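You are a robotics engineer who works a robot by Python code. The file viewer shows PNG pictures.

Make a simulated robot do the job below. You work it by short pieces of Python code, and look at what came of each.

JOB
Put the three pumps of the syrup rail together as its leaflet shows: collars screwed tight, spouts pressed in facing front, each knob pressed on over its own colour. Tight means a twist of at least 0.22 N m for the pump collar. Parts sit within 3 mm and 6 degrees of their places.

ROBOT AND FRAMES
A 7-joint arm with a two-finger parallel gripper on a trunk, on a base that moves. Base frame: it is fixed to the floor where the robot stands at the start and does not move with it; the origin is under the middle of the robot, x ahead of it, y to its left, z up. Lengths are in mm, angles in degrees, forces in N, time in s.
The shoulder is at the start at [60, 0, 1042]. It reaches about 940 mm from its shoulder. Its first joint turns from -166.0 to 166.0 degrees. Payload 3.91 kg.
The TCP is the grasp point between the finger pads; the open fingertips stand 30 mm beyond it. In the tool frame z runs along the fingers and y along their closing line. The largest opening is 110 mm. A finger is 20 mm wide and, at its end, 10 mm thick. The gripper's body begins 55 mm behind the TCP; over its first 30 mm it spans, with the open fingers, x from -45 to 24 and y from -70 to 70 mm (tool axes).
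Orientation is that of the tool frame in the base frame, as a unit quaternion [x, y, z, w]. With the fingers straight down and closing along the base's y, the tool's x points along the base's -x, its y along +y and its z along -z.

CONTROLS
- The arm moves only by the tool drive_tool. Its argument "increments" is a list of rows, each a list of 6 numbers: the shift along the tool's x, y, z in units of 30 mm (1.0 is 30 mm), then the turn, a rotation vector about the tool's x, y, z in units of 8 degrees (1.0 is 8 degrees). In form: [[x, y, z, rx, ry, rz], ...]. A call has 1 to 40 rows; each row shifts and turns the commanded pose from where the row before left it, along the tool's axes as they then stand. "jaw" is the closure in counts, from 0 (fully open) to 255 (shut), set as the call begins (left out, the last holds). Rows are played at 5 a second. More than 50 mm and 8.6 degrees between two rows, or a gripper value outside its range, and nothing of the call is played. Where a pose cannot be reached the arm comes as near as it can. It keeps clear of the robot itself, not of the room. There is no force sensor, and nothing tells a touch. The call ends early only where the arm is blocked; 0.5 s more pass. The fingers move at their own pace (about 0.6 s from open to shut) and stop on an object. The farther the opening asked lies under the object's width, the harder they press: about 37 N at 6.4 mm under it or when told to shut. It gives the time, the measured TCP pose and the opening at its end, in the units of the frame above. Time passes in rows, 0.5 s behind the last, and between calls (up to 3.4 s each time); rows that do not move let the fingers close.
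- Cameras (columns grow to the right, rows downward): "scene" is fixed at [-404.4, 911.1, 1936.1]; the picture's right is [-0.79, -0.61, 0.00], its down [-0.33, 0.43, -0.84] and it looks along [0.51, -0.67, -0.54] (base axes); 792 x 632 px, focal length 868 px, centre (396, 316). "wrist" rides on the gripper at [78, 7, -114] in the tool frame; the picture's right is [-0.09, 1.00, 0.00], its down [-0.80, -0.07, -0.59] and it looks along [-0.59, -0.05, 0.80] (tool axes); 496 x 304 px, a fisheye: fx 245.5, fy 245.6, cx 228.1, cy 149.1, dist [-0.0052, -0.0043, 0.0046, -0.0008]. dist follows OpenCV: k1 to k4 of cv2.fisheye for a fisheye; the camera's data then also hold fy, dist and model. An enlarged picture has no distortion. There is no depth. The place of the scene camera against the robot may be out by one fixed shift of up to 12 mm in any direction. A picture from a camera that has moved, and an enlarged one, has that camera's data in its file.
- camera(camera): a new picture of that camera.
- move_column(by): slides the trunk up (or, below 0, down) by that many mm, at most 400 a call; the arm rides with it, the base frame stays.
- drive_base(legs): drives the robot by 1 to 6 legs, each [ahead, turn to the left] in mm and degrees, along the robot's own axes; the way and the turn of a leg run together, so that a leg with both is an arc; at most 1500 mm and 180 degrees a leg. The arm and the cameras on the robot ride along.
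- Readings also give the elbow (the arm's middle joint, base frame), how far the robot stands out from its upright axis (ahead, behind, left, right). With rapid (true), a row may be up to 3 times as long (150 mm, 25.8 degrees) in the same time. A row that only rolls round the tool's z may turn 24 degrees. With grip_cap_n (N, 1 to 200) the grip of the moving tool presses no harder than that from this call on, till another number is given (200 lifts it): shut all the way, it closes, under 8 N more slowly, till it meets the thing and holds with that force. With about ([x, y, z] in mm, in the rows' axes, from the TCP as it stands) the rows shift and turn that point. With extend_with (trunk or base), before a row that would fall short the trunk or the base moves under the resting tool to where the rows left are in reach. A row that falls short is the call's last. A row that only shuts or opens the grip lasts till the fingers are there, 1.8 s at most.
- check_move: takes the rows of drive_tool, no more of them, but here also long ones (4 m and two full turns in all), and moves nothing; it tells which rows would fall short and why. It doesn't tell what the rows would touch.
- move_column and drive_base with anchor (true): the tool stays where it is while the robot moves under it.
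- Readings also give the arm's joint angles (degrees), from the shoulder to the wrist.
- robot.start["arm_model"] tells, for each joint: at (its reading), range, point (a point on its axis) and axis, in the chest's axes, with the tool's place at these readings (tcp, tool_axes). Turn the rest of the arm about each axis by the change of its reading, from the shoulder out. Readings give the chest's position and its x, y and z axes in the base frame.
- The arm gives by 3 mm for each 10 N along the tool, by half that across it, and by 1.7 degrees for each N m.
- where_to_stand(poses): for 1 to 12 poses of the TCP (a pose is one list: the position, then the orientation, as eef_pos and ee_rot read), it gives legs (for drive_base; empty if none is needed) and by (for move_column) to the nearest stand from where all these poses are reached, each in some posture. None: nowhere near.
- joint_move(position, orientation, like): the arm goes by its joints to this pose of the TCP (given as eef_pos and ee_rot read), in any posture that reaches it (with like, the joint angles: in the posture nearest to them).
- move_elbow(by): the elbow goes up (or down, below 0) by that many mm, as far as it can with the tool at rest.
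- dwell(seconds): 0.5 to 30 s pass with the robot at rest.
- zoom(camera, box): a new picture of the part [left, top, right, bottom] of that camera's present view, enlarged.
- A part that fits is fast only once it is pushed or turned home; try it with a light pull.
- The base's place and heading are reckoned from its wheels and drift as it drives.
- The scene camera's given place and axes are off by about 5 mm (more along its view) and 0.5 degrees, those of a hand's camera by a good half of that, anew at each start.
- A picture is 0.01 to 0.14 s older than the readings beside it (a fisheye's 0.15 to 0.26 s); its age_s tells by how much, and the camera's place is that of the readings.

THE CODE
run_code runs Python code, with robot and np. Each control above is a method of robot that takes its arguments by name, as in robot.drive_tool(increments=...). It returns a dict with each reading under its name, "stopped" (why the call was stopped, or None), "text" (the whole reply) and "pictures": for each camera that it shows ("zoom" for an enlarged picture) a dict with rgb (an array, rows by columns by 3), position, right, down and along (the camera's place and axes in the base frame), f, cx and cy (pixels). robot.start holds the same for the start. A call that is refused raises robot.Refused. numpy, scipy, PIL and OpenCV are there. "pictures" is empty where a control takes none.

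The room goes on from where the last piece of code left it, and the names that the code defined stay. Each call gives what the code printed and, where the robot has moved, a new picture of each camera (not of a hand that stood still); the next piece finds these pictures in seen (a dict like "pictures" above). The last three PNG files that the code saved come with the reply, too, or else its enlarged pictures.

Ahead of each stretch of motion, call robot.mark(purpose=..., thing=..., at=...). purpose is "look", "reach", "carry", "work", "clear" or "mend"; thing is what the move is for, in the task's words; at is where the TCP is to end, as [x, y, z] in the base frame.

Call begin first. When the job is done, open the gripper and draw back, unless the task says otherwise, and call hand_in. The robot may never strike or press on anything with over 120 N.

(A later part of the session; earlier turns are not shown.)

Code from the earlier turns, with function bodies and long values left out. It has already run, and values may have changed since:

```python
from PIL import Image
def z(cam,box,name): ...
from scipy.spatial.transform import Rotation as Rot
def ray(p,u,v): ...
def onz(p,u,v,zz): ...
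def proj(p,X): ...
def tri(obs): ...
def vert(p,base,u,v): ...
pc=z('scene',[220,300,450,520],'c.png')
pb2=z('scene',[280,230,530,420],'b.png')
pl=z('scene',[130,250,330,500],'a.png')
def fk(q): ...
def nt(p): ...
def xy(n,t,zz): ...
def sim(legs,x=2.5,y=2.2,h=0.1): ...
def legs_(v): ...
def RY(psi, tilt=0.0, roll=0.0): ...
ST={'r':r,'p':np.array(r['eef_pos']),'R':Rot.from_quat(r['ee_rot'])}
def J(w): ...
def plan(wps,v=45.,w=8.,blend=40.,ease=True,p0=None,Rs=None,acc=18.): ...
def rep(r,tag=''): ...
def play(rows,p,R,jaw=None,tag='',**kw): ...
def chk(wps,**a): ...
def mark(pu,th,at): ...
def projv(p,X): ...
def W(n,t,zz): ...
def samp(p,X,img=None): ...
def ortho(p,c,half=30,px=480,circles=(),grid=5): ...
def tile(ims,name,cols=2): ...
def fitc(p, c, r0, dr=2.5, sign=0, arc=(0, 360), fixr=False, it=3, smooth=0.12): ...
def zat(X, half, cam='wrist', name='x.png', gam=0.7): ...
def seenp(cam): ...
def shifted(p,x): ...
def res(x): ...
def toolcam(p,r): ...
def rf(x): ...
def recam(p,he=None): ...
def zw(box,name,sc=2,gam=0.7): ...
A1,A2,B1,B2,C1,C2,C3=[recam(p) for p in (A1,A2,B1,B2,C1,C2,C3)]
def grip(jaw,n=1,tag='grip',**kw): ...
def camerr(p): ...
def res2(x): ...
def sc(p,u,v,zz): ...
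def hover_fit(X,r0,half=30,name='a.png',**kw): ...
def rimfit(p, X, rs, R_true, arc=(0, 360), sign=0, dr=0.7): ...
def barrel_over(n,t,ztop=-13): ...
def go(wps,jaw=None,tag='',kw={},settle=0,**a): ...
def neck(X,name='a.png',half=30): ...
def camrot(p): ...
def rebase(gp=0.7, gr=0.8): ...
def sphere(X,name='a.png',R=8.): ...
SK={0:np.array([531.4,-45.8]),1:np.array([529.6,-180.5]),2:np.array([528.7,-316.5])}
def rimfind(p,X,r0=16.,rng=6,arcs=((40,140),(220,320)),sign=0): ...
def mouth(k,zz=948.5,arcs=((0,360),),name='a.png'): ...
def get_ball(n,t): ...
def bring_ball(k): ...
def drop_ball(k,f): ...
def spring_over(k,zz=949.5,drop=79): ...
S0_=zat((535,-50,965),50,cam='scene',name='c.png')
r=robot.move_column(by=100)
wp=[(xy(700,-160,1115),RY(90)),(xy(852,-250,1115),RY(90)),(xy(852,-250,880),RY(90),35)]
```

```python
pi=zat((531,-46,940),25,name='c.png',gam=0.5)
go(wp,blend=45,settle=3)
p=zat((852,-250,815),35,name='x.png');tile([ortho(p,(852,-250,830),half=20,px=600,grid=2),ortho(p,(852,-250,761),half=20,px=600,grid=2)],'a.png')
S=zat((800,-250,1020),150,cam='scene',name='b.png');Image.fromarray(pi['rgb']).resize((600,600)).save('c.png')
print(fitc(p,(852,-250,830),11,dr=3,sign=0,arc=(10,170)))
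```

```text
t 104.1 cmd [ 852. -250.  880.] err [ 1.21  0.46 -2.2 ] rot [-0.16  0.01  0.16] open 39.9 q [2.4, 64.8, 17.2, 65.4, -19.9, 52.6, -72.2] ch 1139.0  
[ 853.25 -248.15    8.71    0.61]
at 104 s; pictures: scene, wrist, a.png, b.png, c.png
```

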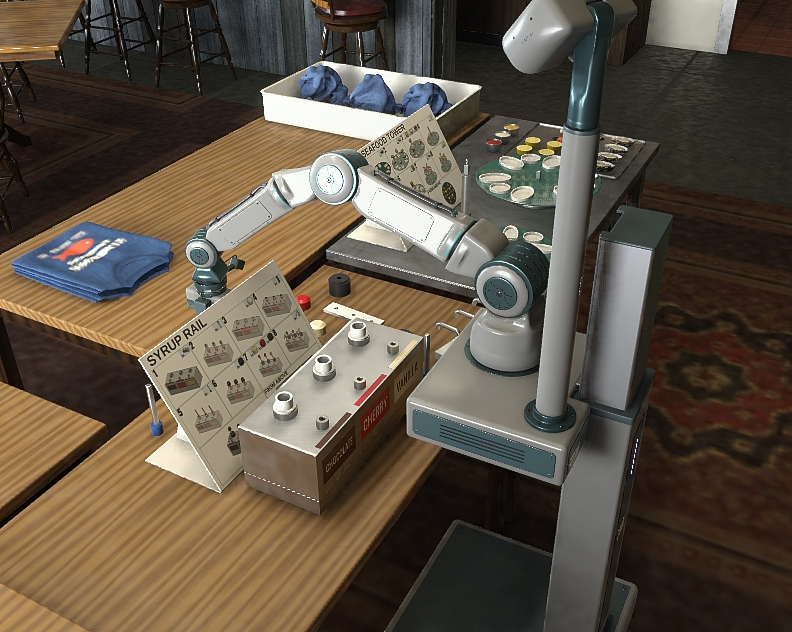

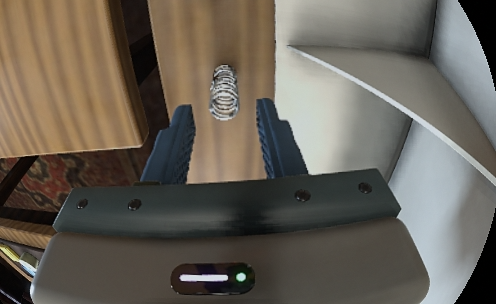

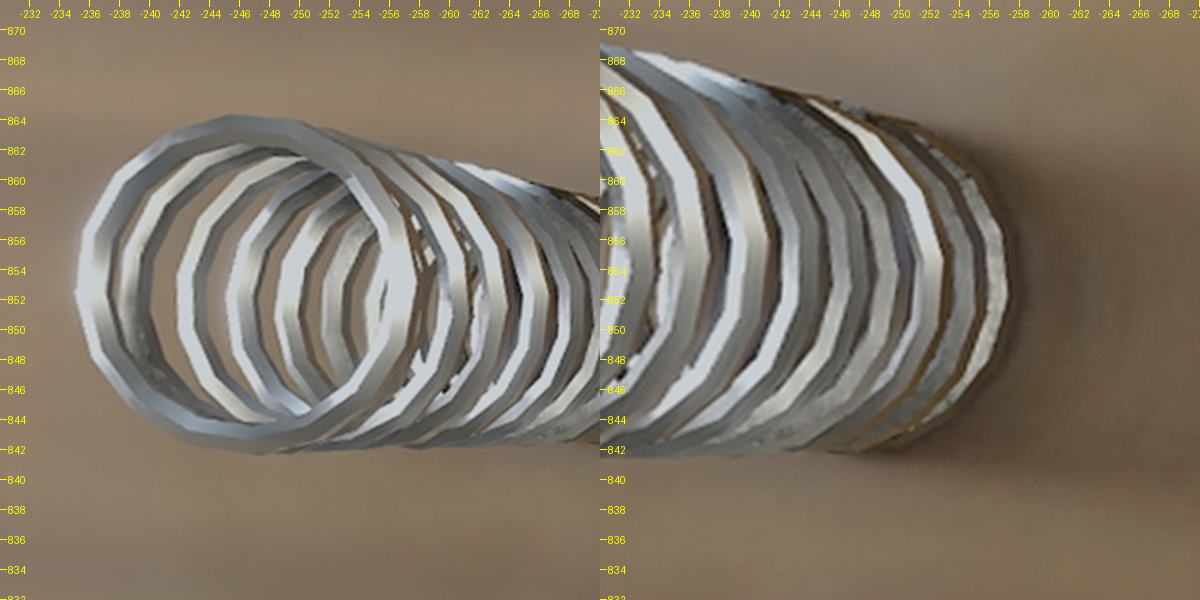

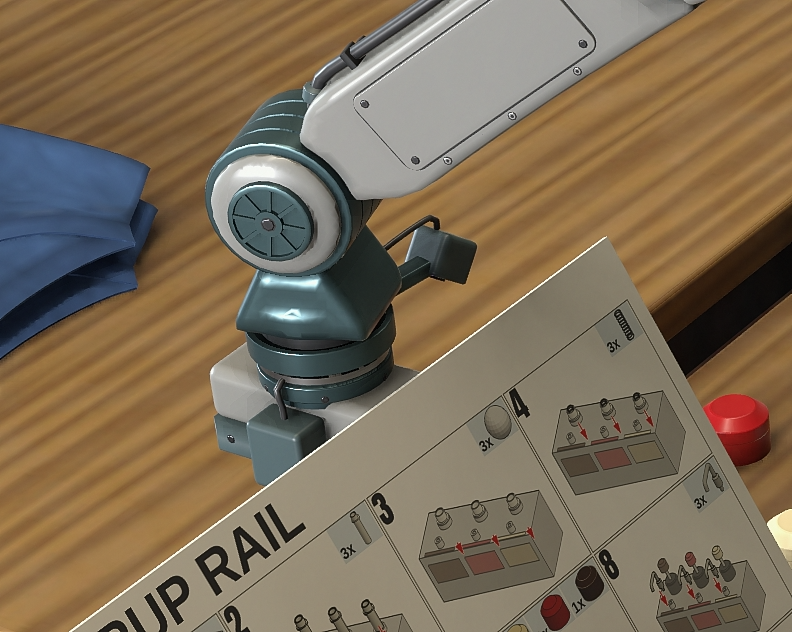

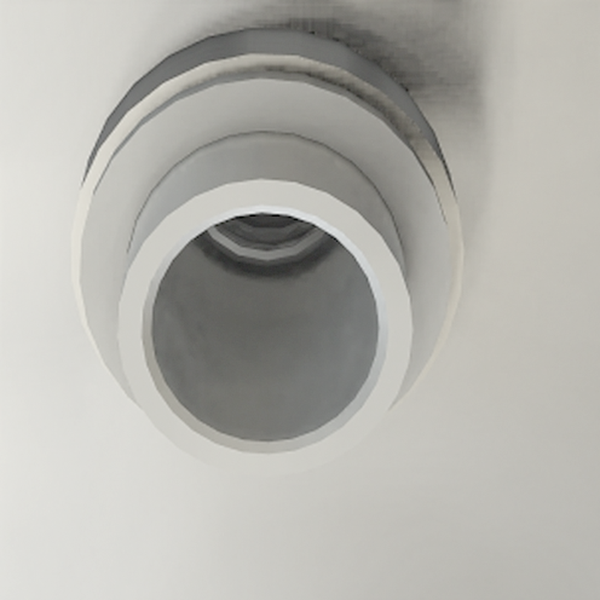

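```python
go([(xy(853,-248.2,864),RY(90)),(xy(853,-248.2,843),RY(90))],v=18,blend=6)
r=grip(255,n=2,grip_cap_n=18);assert 17<r['opening']<24
mark('carry','spring',xy(*SK[1],985))
go([(xy(853,-248.2,1150),RY(90),40),(xy(*SK[1],1150),RY(90)),(xy(*SK[1],1070),RY(90)),(xy(*SK[1],1040),RY(90),8)],blend=40,settle=3)
def spring_over(k,zz=949.5,drop=79):
    c=nt(ST['p']);X=(SK[k][0],SK[k][1],zz);p=zat((X[0],X[1],zz+5),30,name='x.png');f=rimfind(p,X,(16.,13.2),arcs=((170,370),),sign=(0,1))
    zb=c[2]-drop
    tile([ortho(p,X,half=20,px=600,circles=[(f[0],f[1],16),(f[0],f[1],13.2)],grid=2),ortho(p,(X[0],X[1],zb),half=20,px=600,circles=[(c[0],c[1],11)],grid=2)],'a.png');print('mouth',f,'tcp',c);return p,f
p,f=spring_over(1);S=zat((535,-185,975),60,cam='scene',name='b.png')
```

```text
t 105.1 cmd [ 853.  -248.2  843. ] err [-0.54 -2.23 -2.6 ] rot [-0.    0.    0.16] open 39.9 q [1.8, 68.9, 16.6, 63.3, -20.4, 50.5, -72.1] ch 1139.0  
grip t 106.5 cmd [ 853.  -248.2  843. ] err [ 1.55 -2.48  0.2 ] rot [-0.17 -0.15  0.16] open 22.0 q [1.8, 68.8, 16.6, 63.4, -20.4, 50.5, -72.1] ch 1139.0  
 t 111.6 cmd [ 527.4 -179.5 1040. ] err [ 1.81 -0.11 -2.3 ] rot [-0.17 -0.15  0.16] open 22.0 q [1.5, 14.3, 28.4, 131.2, -11.5, 36.9, -54.3] ch 1140.7  
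mouth [ 528.   -178.9    30.61] tcp [ 527.4 -179.5 1040. ]
at 112 s; pictures: scene, wrist, x.png, a.png, b.png
```

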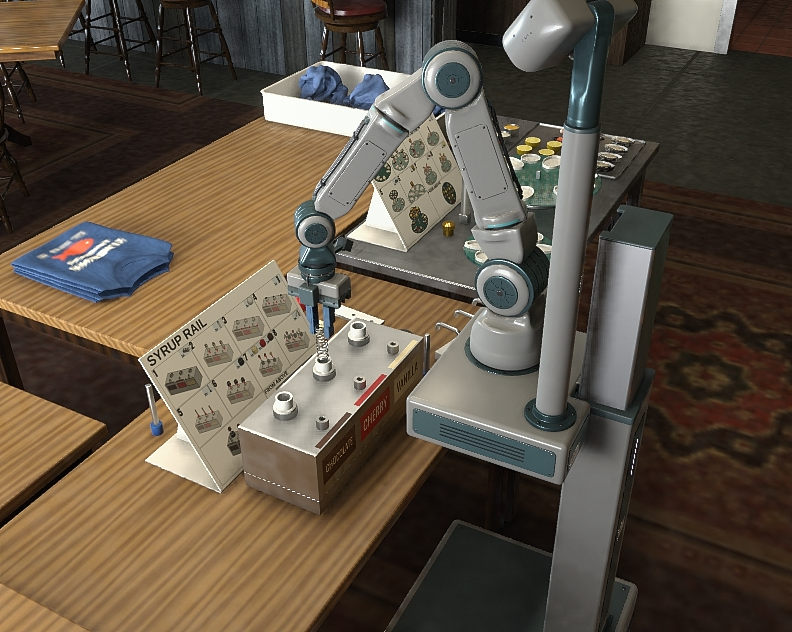

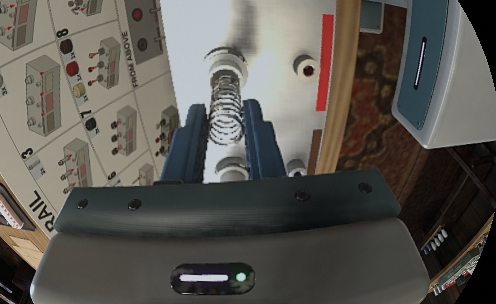

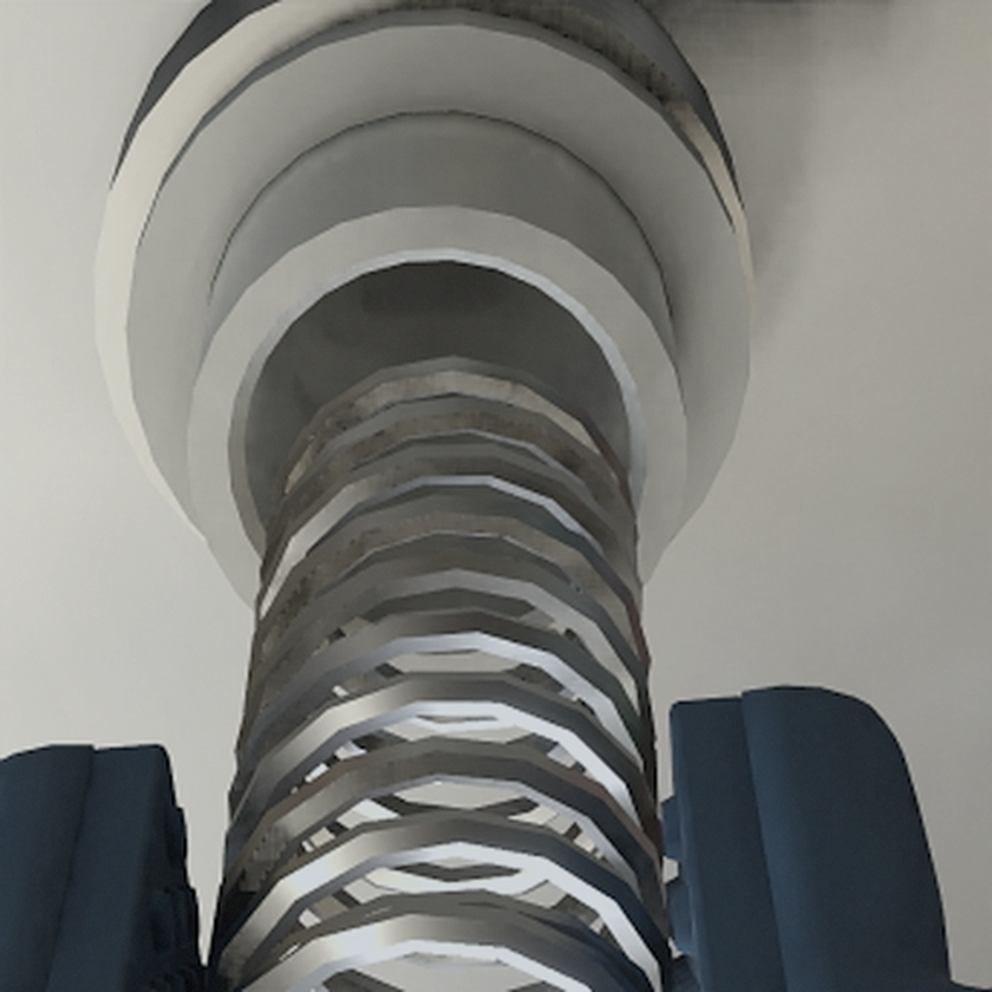

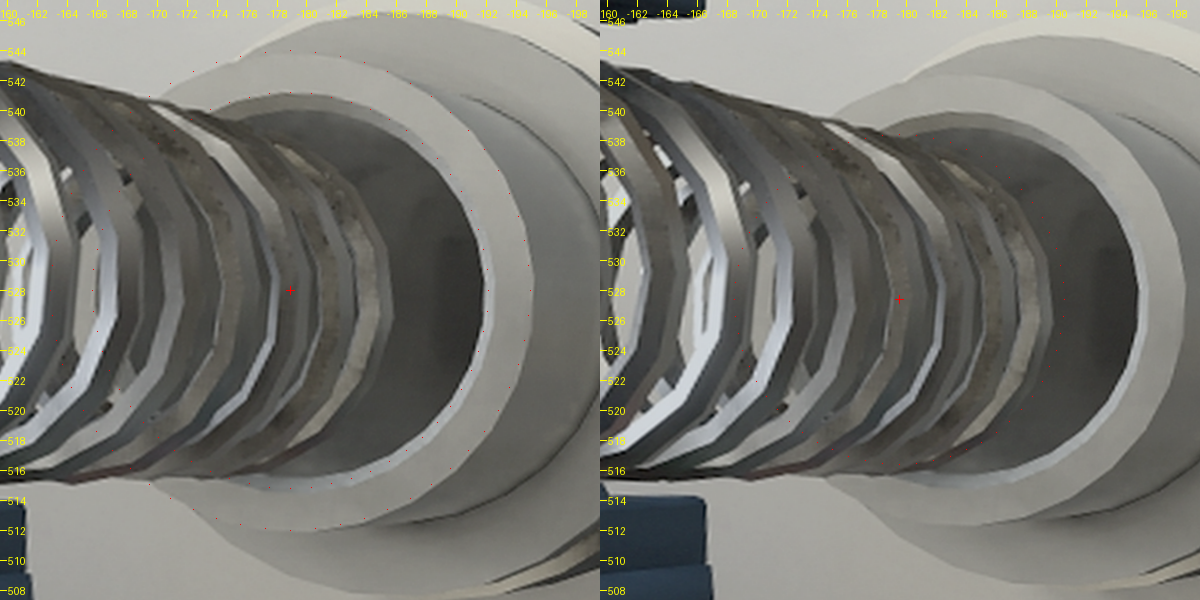

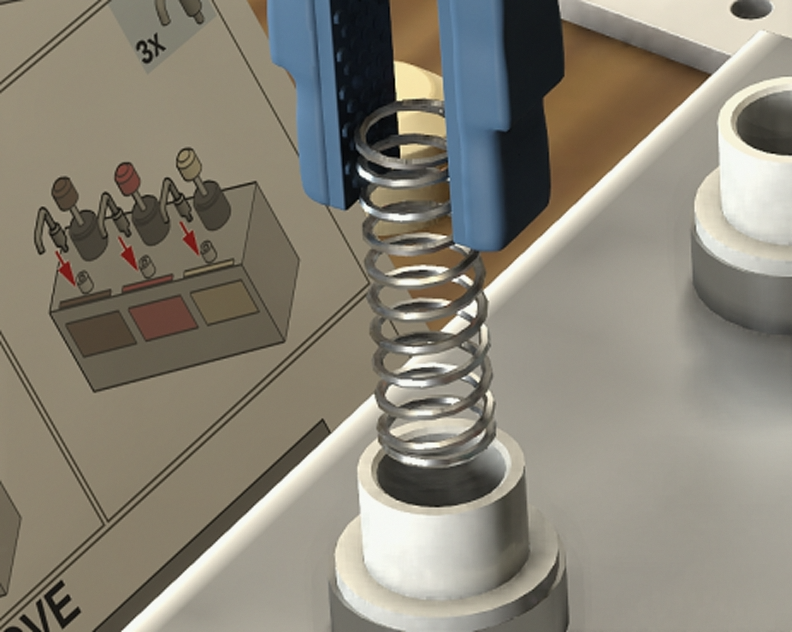

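```python
go([(xy(528.1,-180.2,1036),RY(90),6),(xy(528.1,-180.2,1022),RY(90),8),(xy(528.1,-180.0,985),RY(90),16)],blend=1)
S0_=zat((535,-185,965),50,cam='scene',name='c.png')
mark('clear','spring',xy(528.1,-180,1030))
r=grip(J(40),n=3,grip_cap_n=200)
p,f=mouth(1,950);SK[1]=f[:2].copy()
go([(xy(528.1,-180,1030),RY(90))])
pi=zat((528,-179,940),25,name='x.png',gam=0.5)
def drive(d):
    r0=ST['r'];r=robot.drive_base(legs=[[d,0]]);ST['r']=r
    def F(r_):
        a=np.array(r_['chest axes']);h=np.arctan2(a[0][1],a[0][0]);return Rot.from_euler('z',h),np.array(r_['chest position'][:2]+[0])
    (Ra,pa_),(Rb,pb_)=F(r0),F(r);D=Rb*Ra.inv();ST['p']=D.apply(ST['p']-pa_)+pb_;ST['R']=D*ST['R'];print(nt(pb_-pa_),np.degrees(D.as_rotvec()),r['robot x, y, heading']);rep(r);return r
mark('reach','spring',xy(330,-452,842))
r=drive(-170)
Image.fromarray(pi['rgb']).resize((600,600)).save('a.png')
```

```text
t 113.2 cmd [ 528.1 -180.   985. ] err [ 1.77  0.08 -2.  ] rot [-0.17 -0.15  0.16] open 22.0 q [-3.2, 22.1, 23.6, 133.1, -19.0, 27.9, -47.5] ch 1140.8  
grip t 114.1 cmd [ 528.1 -180.   985. ] err [ 1.46 -1.19 -1.4 ] rot [-0.17 -0.15  0.16] open 40.2 q [-3.2, 22.0, 23.6, 133.3, -19.1, 27.9, -47.5] ch 1140.8  
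mouth [ 528.6  -178.7    30.64] minus tcp [0.5 1.3]
 t 115.2 cmd [ 528.1 -180.  1030. ] err [ 2.66 -0.07 -2.4 ] rot [-0.24  0.1   0.16] open 40.2 q [0.9, 15.7, 27.9, 131.5, -12.9, 35.3, -53.1] ch 1140.7  
[-163.97   -1.96    0.  ] [0.   0.   0.17] [36.5, -325.9, 9.7]
 t 116.9 cmd [ 363.68 -180.8  1030.  ] err [ 2.85  2.05 -2.4 ] rot [-0.24  0.1   0.14] open 40.2 q [0.9, 15.7, 27.9, 131.5, -12.9, 35.3, -53.0] ch 1142.7
at 117 s; pictures: scene, wrist, c.png, x.png, a.png
```

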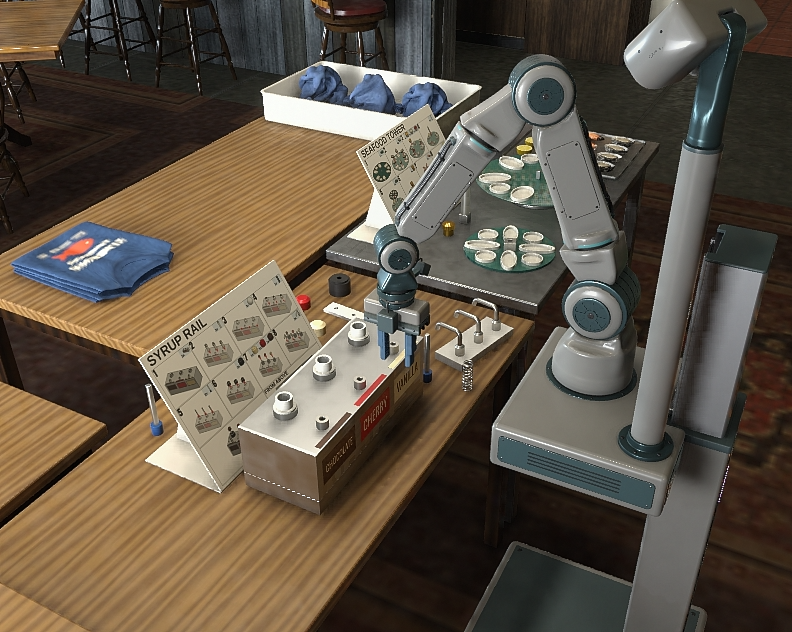

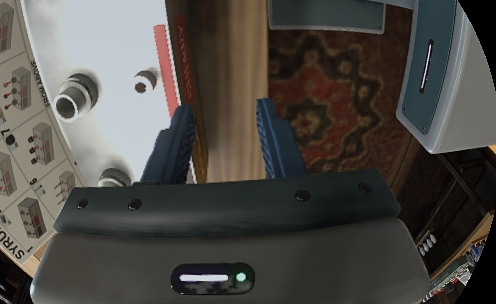

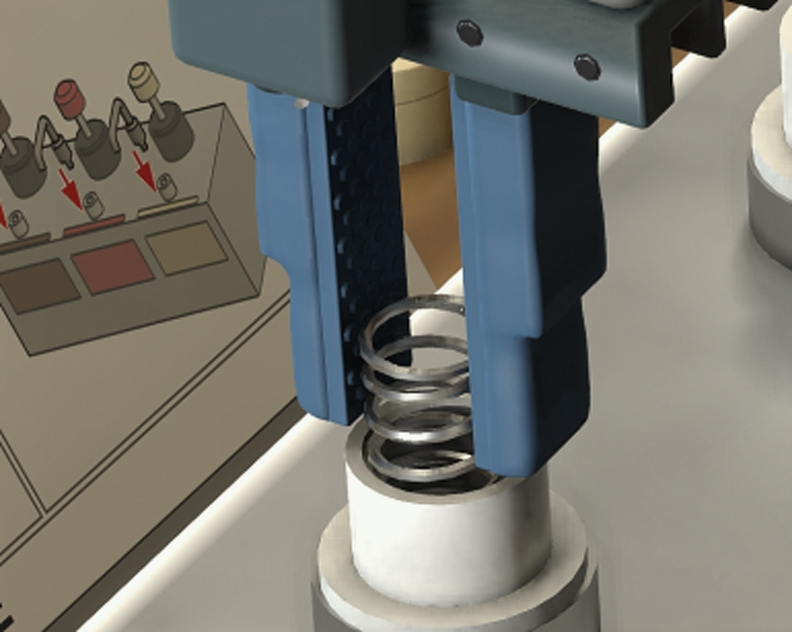

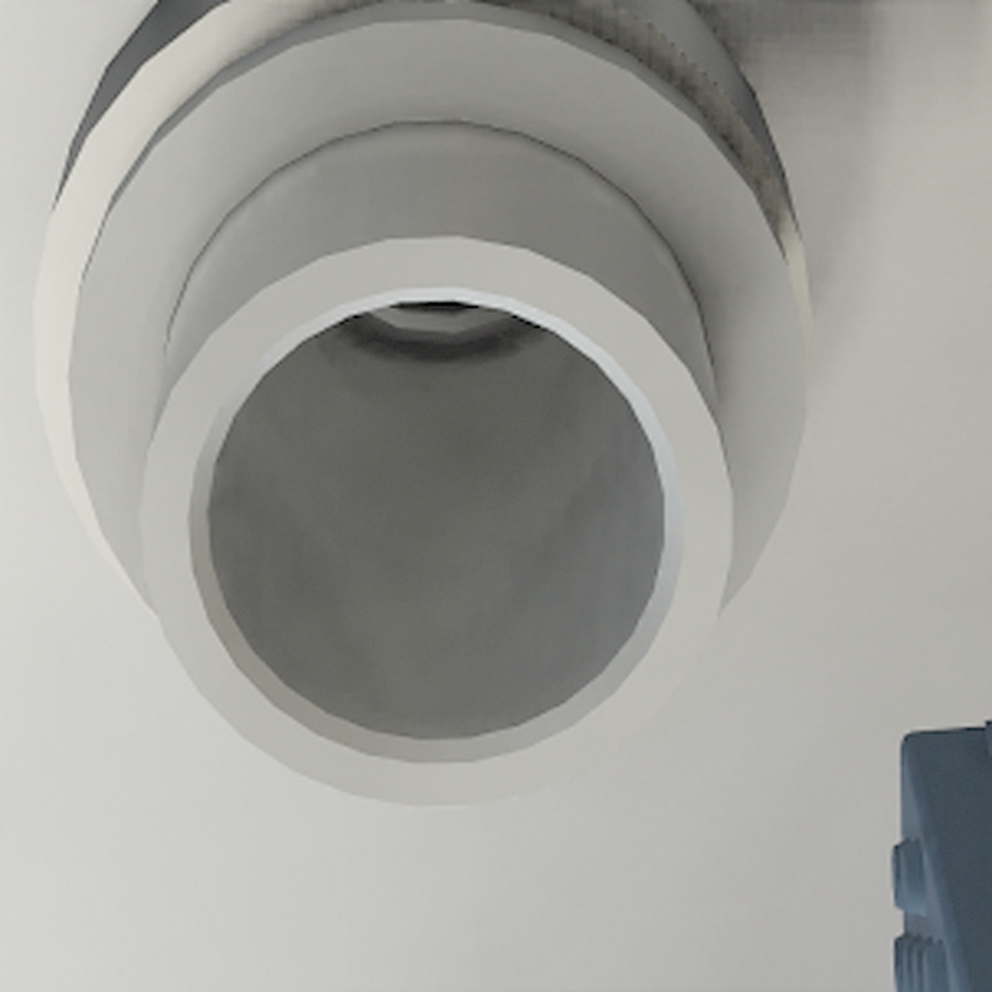

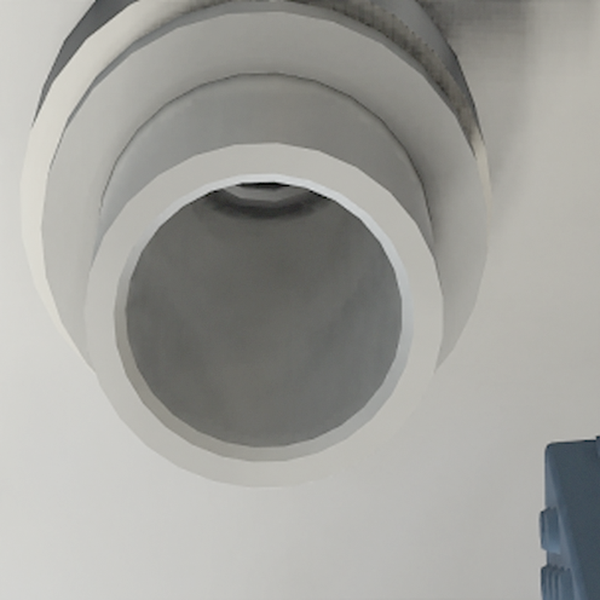

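```python
p=zat((528.6,-178.7,949),30,name='x.png');f=rimfind(p,(528.6,-178.7,950),(16.,13.2),arcs=((0,360),),sign=(0,1),rng=8);print(f)
tile([ortho(p,(528.6,-178.7,950),half=24,px=600,circles=[(f[0],f[1],16),(f[0],f[1],13.2)])],'a.png')
print('spr2',sc(pb2,596,436,830),sc(pb2,593,516,760),'railFR',sc(pc,650,104,910),'FL',sc(pc,342,447,910),'BR',sc(pc,454,48,910),'plu2',sc(pb2,466,347,885),sc(pb2,467,490,760))
print([sc(pc,*uv,928) for uv in [(359,341),(467,227),(562,125)]])
chk([(xy(331,-455,1030),RY(90)),(xy(331,-455,842),RY(90))])
```

```text
[ 526.6  -180.9    36.43]
spr2 [ 333.85 -452.29  830.  ] [ 333.73 -453.5   760.  ] railFR [ 414.81 -394.1   910.  ] FL [415.3   28.61 910.  ] BR [ 581.78 -393.56  910.  ] plu2 [ 426.39 -435.92  885.  ] [ 425.7  -439.87  760.  ]
[array([447.56, -44.29, 928.  ]), array([ 446.83, -180.35,  928.  ]), array([ 447.12, -317.09,  928.  ])]
12 every row is in reach
at 117 s; pictures: scene, wrist, x.png, a.png
```

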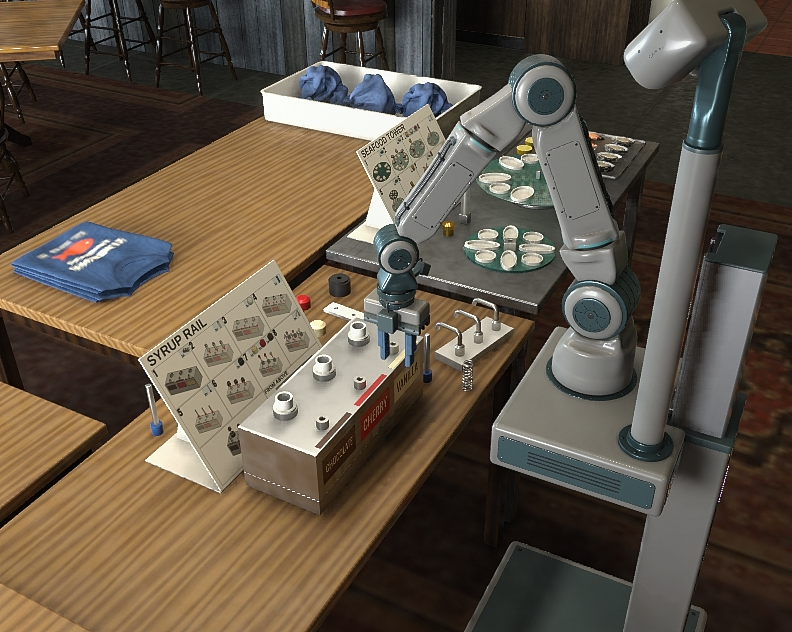

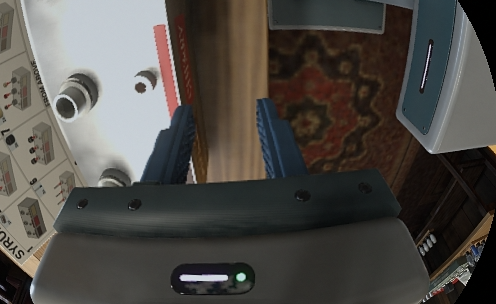

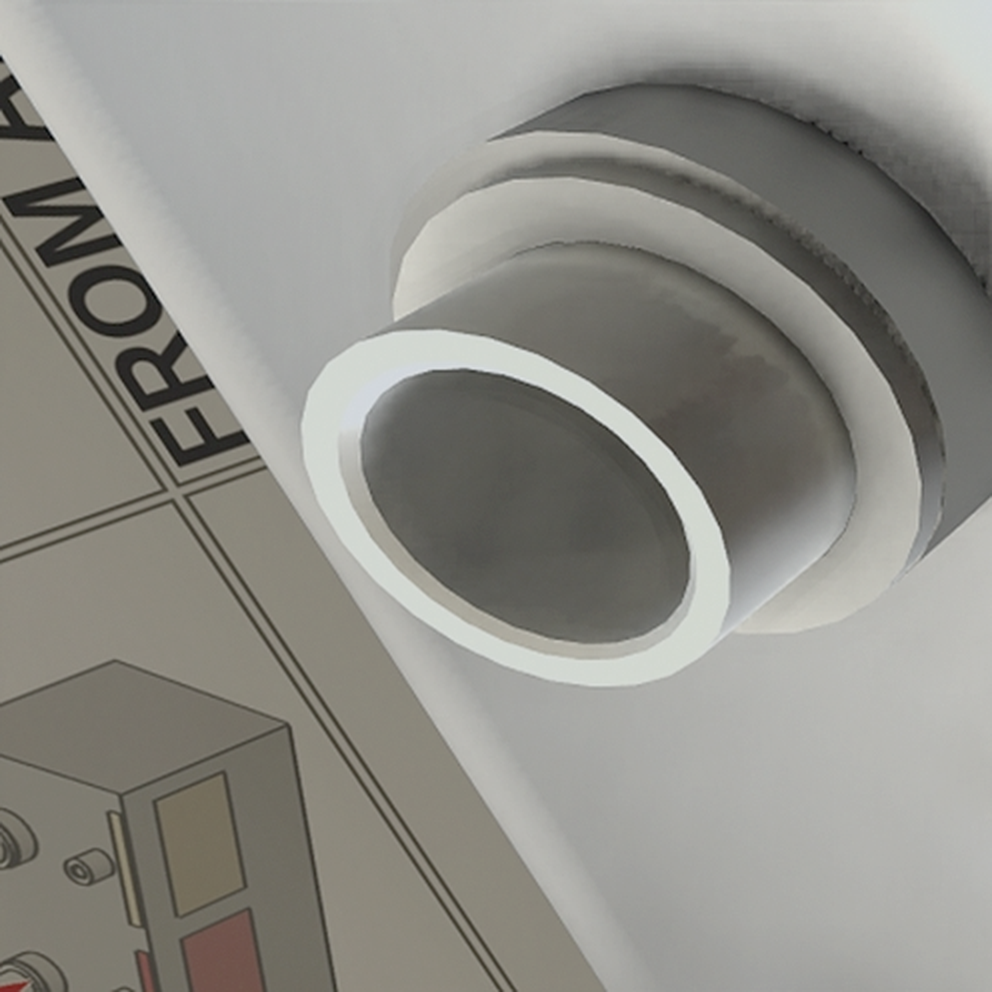

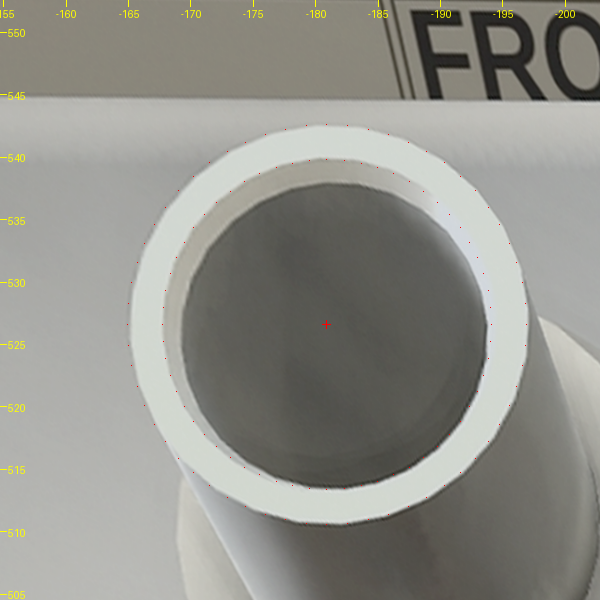

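```python
DR=np.array([-2.,-2.2])
for k in SK: SK[k]=SK[k]+DR
go([(xy(332,-454.5,1000),RY(90)),(xy(332,-454.5,880),RY(90),35)],blend=50,settle=3)
p=zat((332,-454.5,815),35,name='x.png');tile([ortho(p,(332,-454.5,830),half=20,px=600,grid=2),ortho(p,(332,-454.5,761),half=20,px=600,grid=2)],'a.png')
PP2=zat((424.5,-438,870),30,name='b.png');PP2b=zat((424.5,-438,775),30,name='c.png')
```

```text
t 119.8 cmd [ 332.  -454.5  880. ] err [ 4.82  0.08 -0.4 ] rot [-0.24  0.1   0.32] open 40.2 q [26.5, 35.7, 3.4, 139.1, -22.4, 5.7, -91.2] ch 1142.6
at 120 s; pictures: scene, wrist, a.png, b.png, c.png
```

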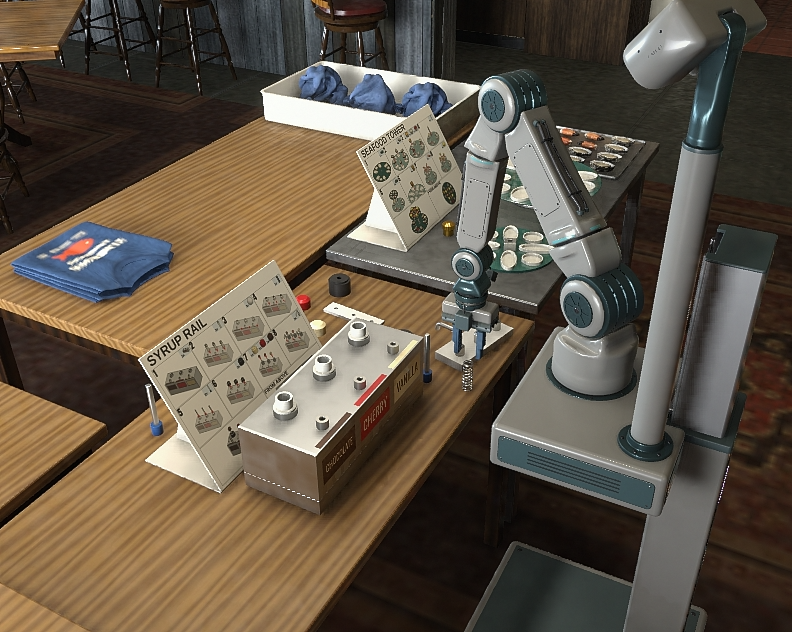

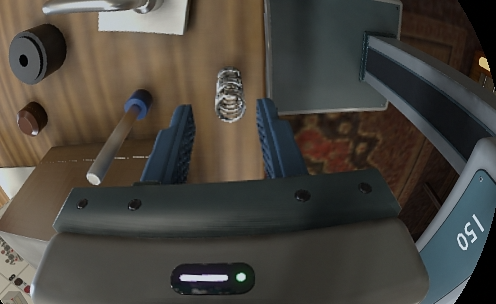

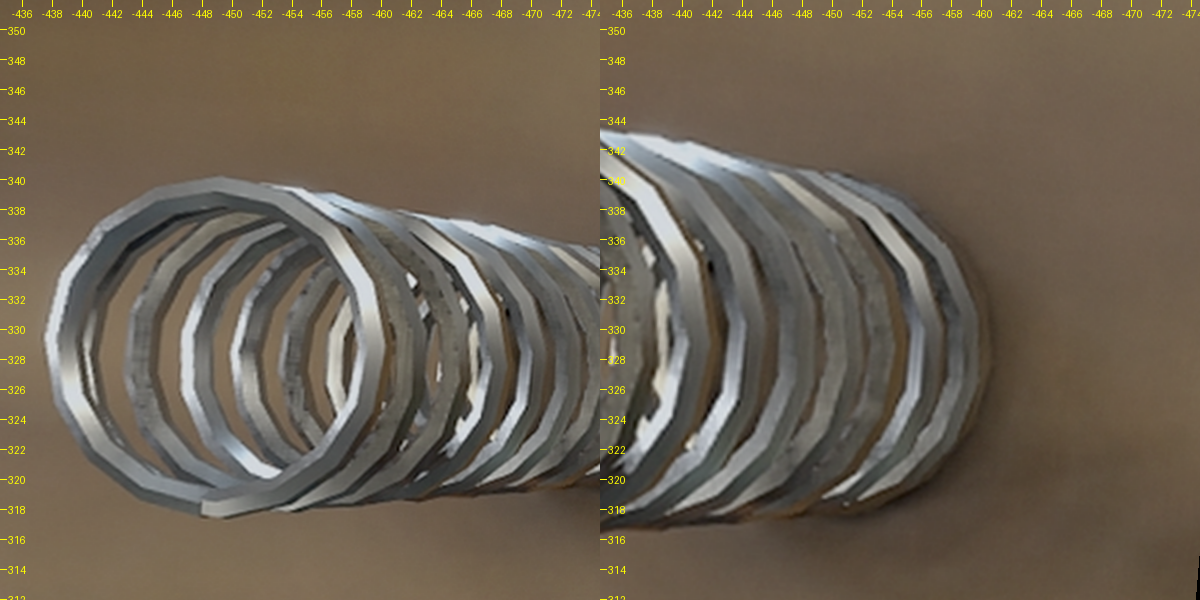

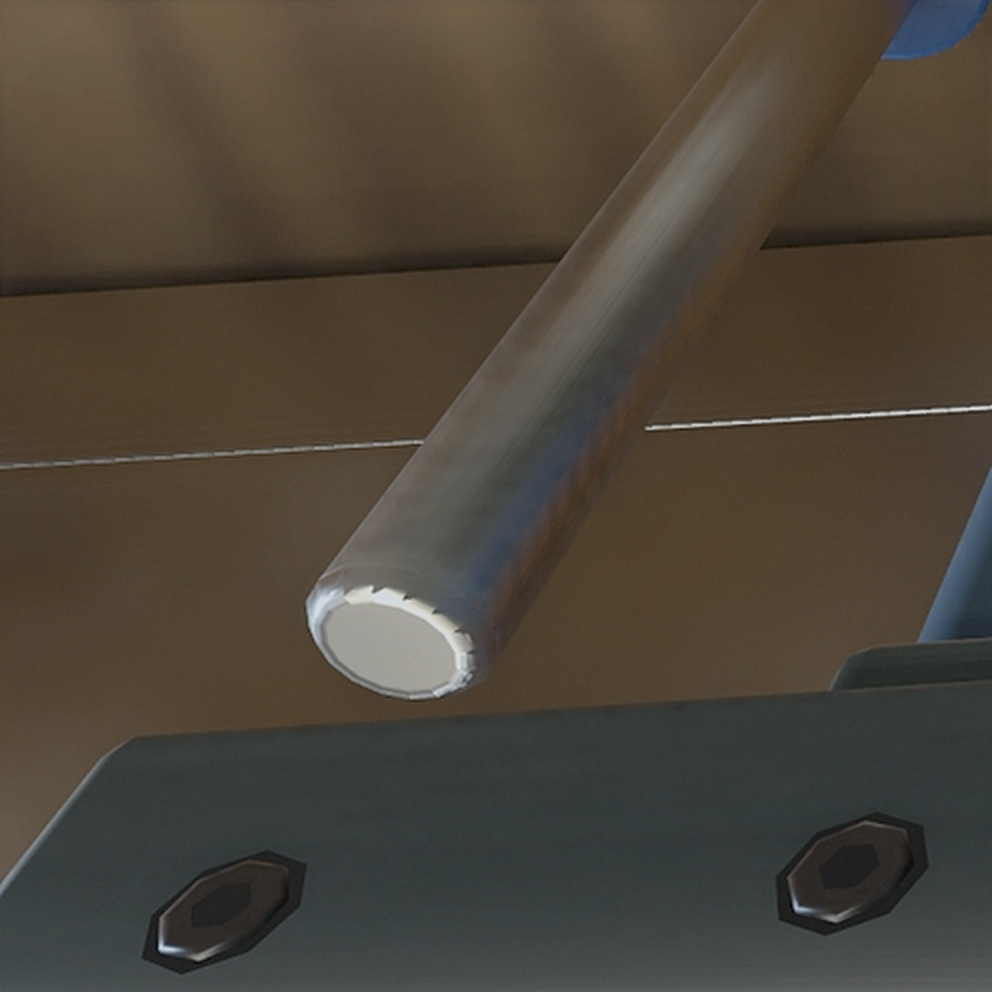

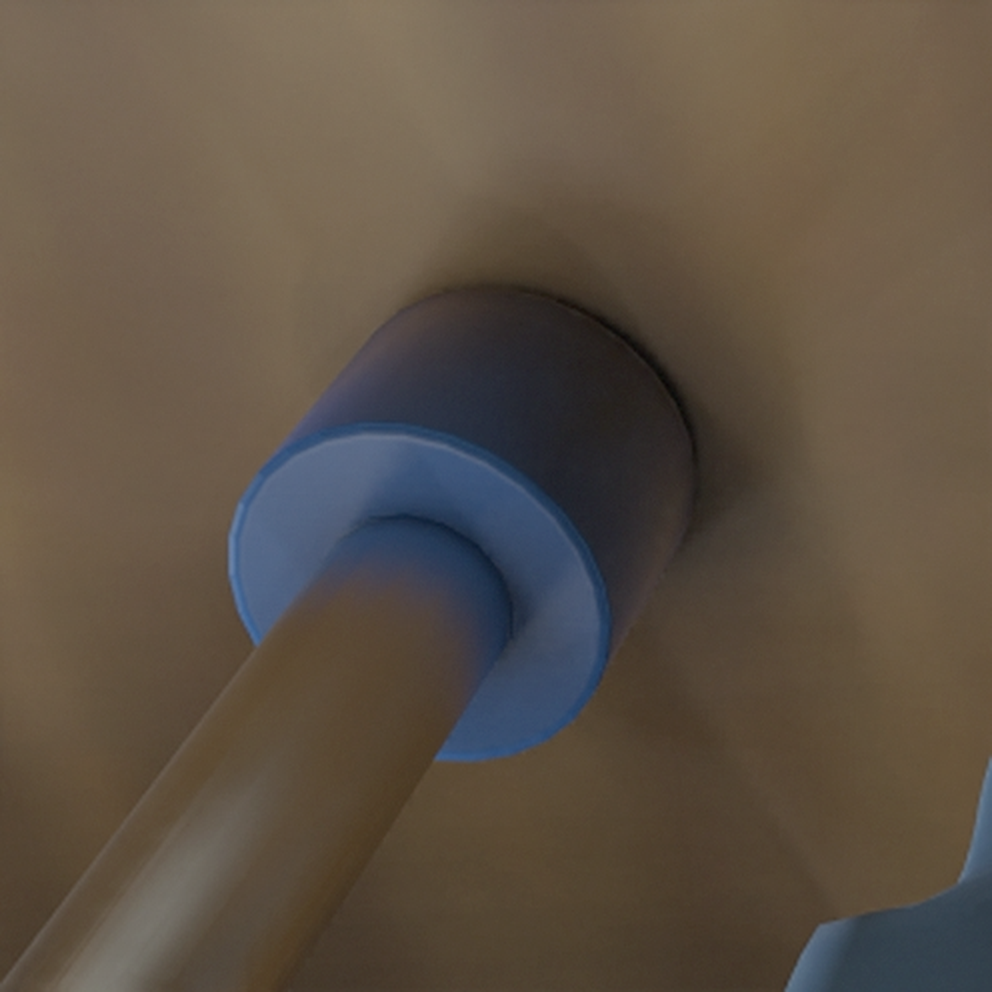

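```python
wp=[(xy(328.9,-450.2,866),RY(90)),(xy(328.9,-450.2,843),RY(90))];chk(wp,v=12)
go(wp,v=12,blend=6,settle=1)
p=zat((329,-450,825),35,name='x.png');tile([ortho(p,(329,-450,832),half=24,px=600,grid=2)],'c.png')
```

```text
4 every row is in reach
 t 121.0 cmd [ 328.9 -450.2  843. ] err [ 3.3  -0.31  0.8 ] rot [-0.24  0.1   0.16] open 40.2 q [22.3, 42.1, -0.8, 138.8, -22.7, -0.9, -89.9] ch 1142.7
at 121 s; pictures: scene, wrist, x.png, c.png
```

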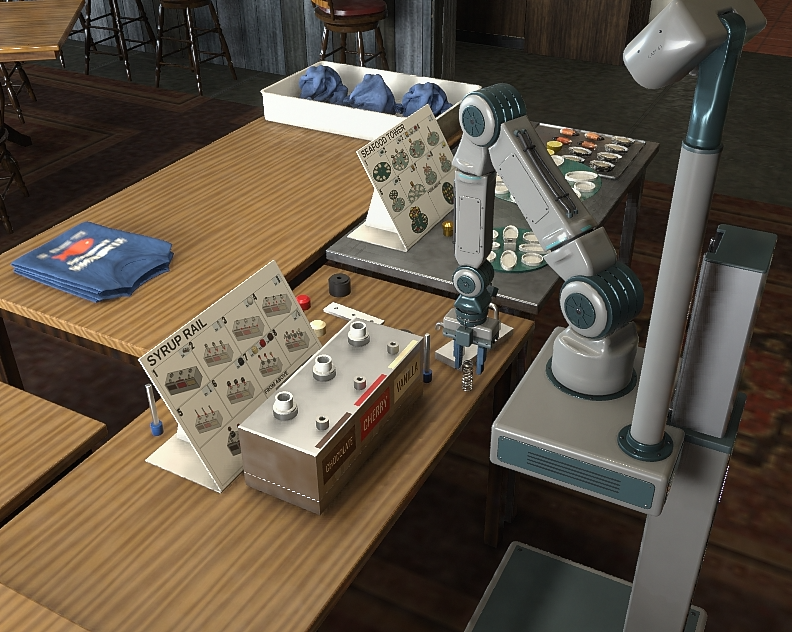

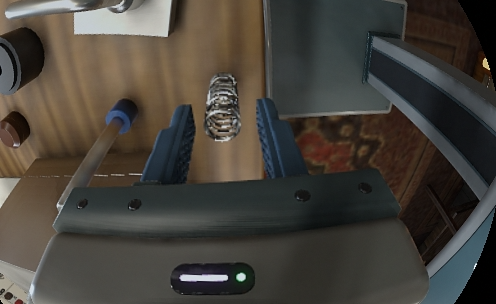

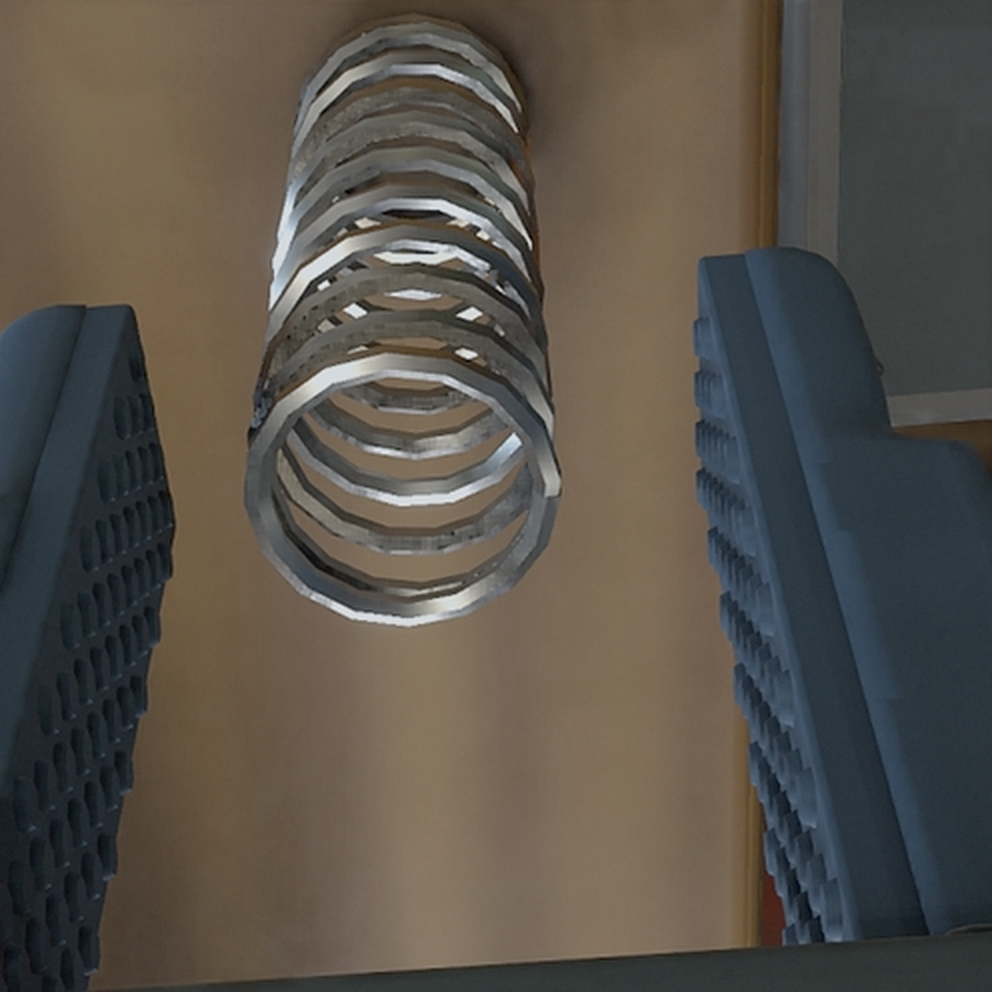

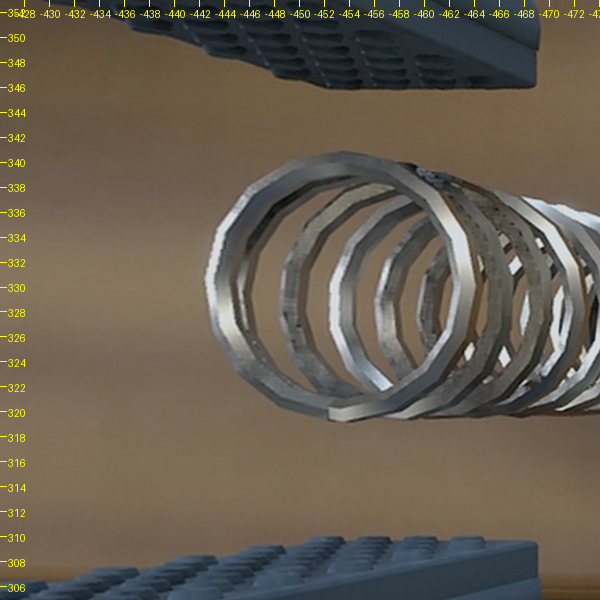

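```python
r=go([(xy(330,-451.3,842),RY(90))],jaw=255,kw=dict(grip_cap_n=18),settle=4)
if r['opening']>24: r=grip(255)
assert 17<r['opening']<24
mark('carry','spring',xy(*SK[2],985))
go([(xy(330,-451.3,960),RY(90),35),(xy(360,-430,1065),RY(90)),(xy(*SK[2],1068),RY(90)),(xy(*SK[2],1040),RY(90),8)],blend=40,settle=3)
p,f=spring_over(2);S=zat((535,-320,975),60,cam='scene',name='b.png')
```

```text
t 122.1 cmd [ 330.  -451.3  842. ] err [ 2.89 -0.54 -0.6 ] rot [-0.24  0.1   0.32] open 22.2 q [22.3, 42.3, -0.8, 138.5, -22.8, -0.9, -89.9] ch 1142.7  
 t 125.8 cmd [ 525.5 -316.7 1040. ] err [ 3.16 -0.1  -1.  ] rot [-0.24  0.1   0.32] open 22.1 q [18.5, 29.8, 25.2, 106.5, -16.9, 47.5, -74.5] ch 1142.7  
mouth [ 526.7  -315.1    32.29] tcp [ 525.5 -316.7 1040. ]
at 126 s; pictures: scene, wrist, x.png, a.png, b.png
```

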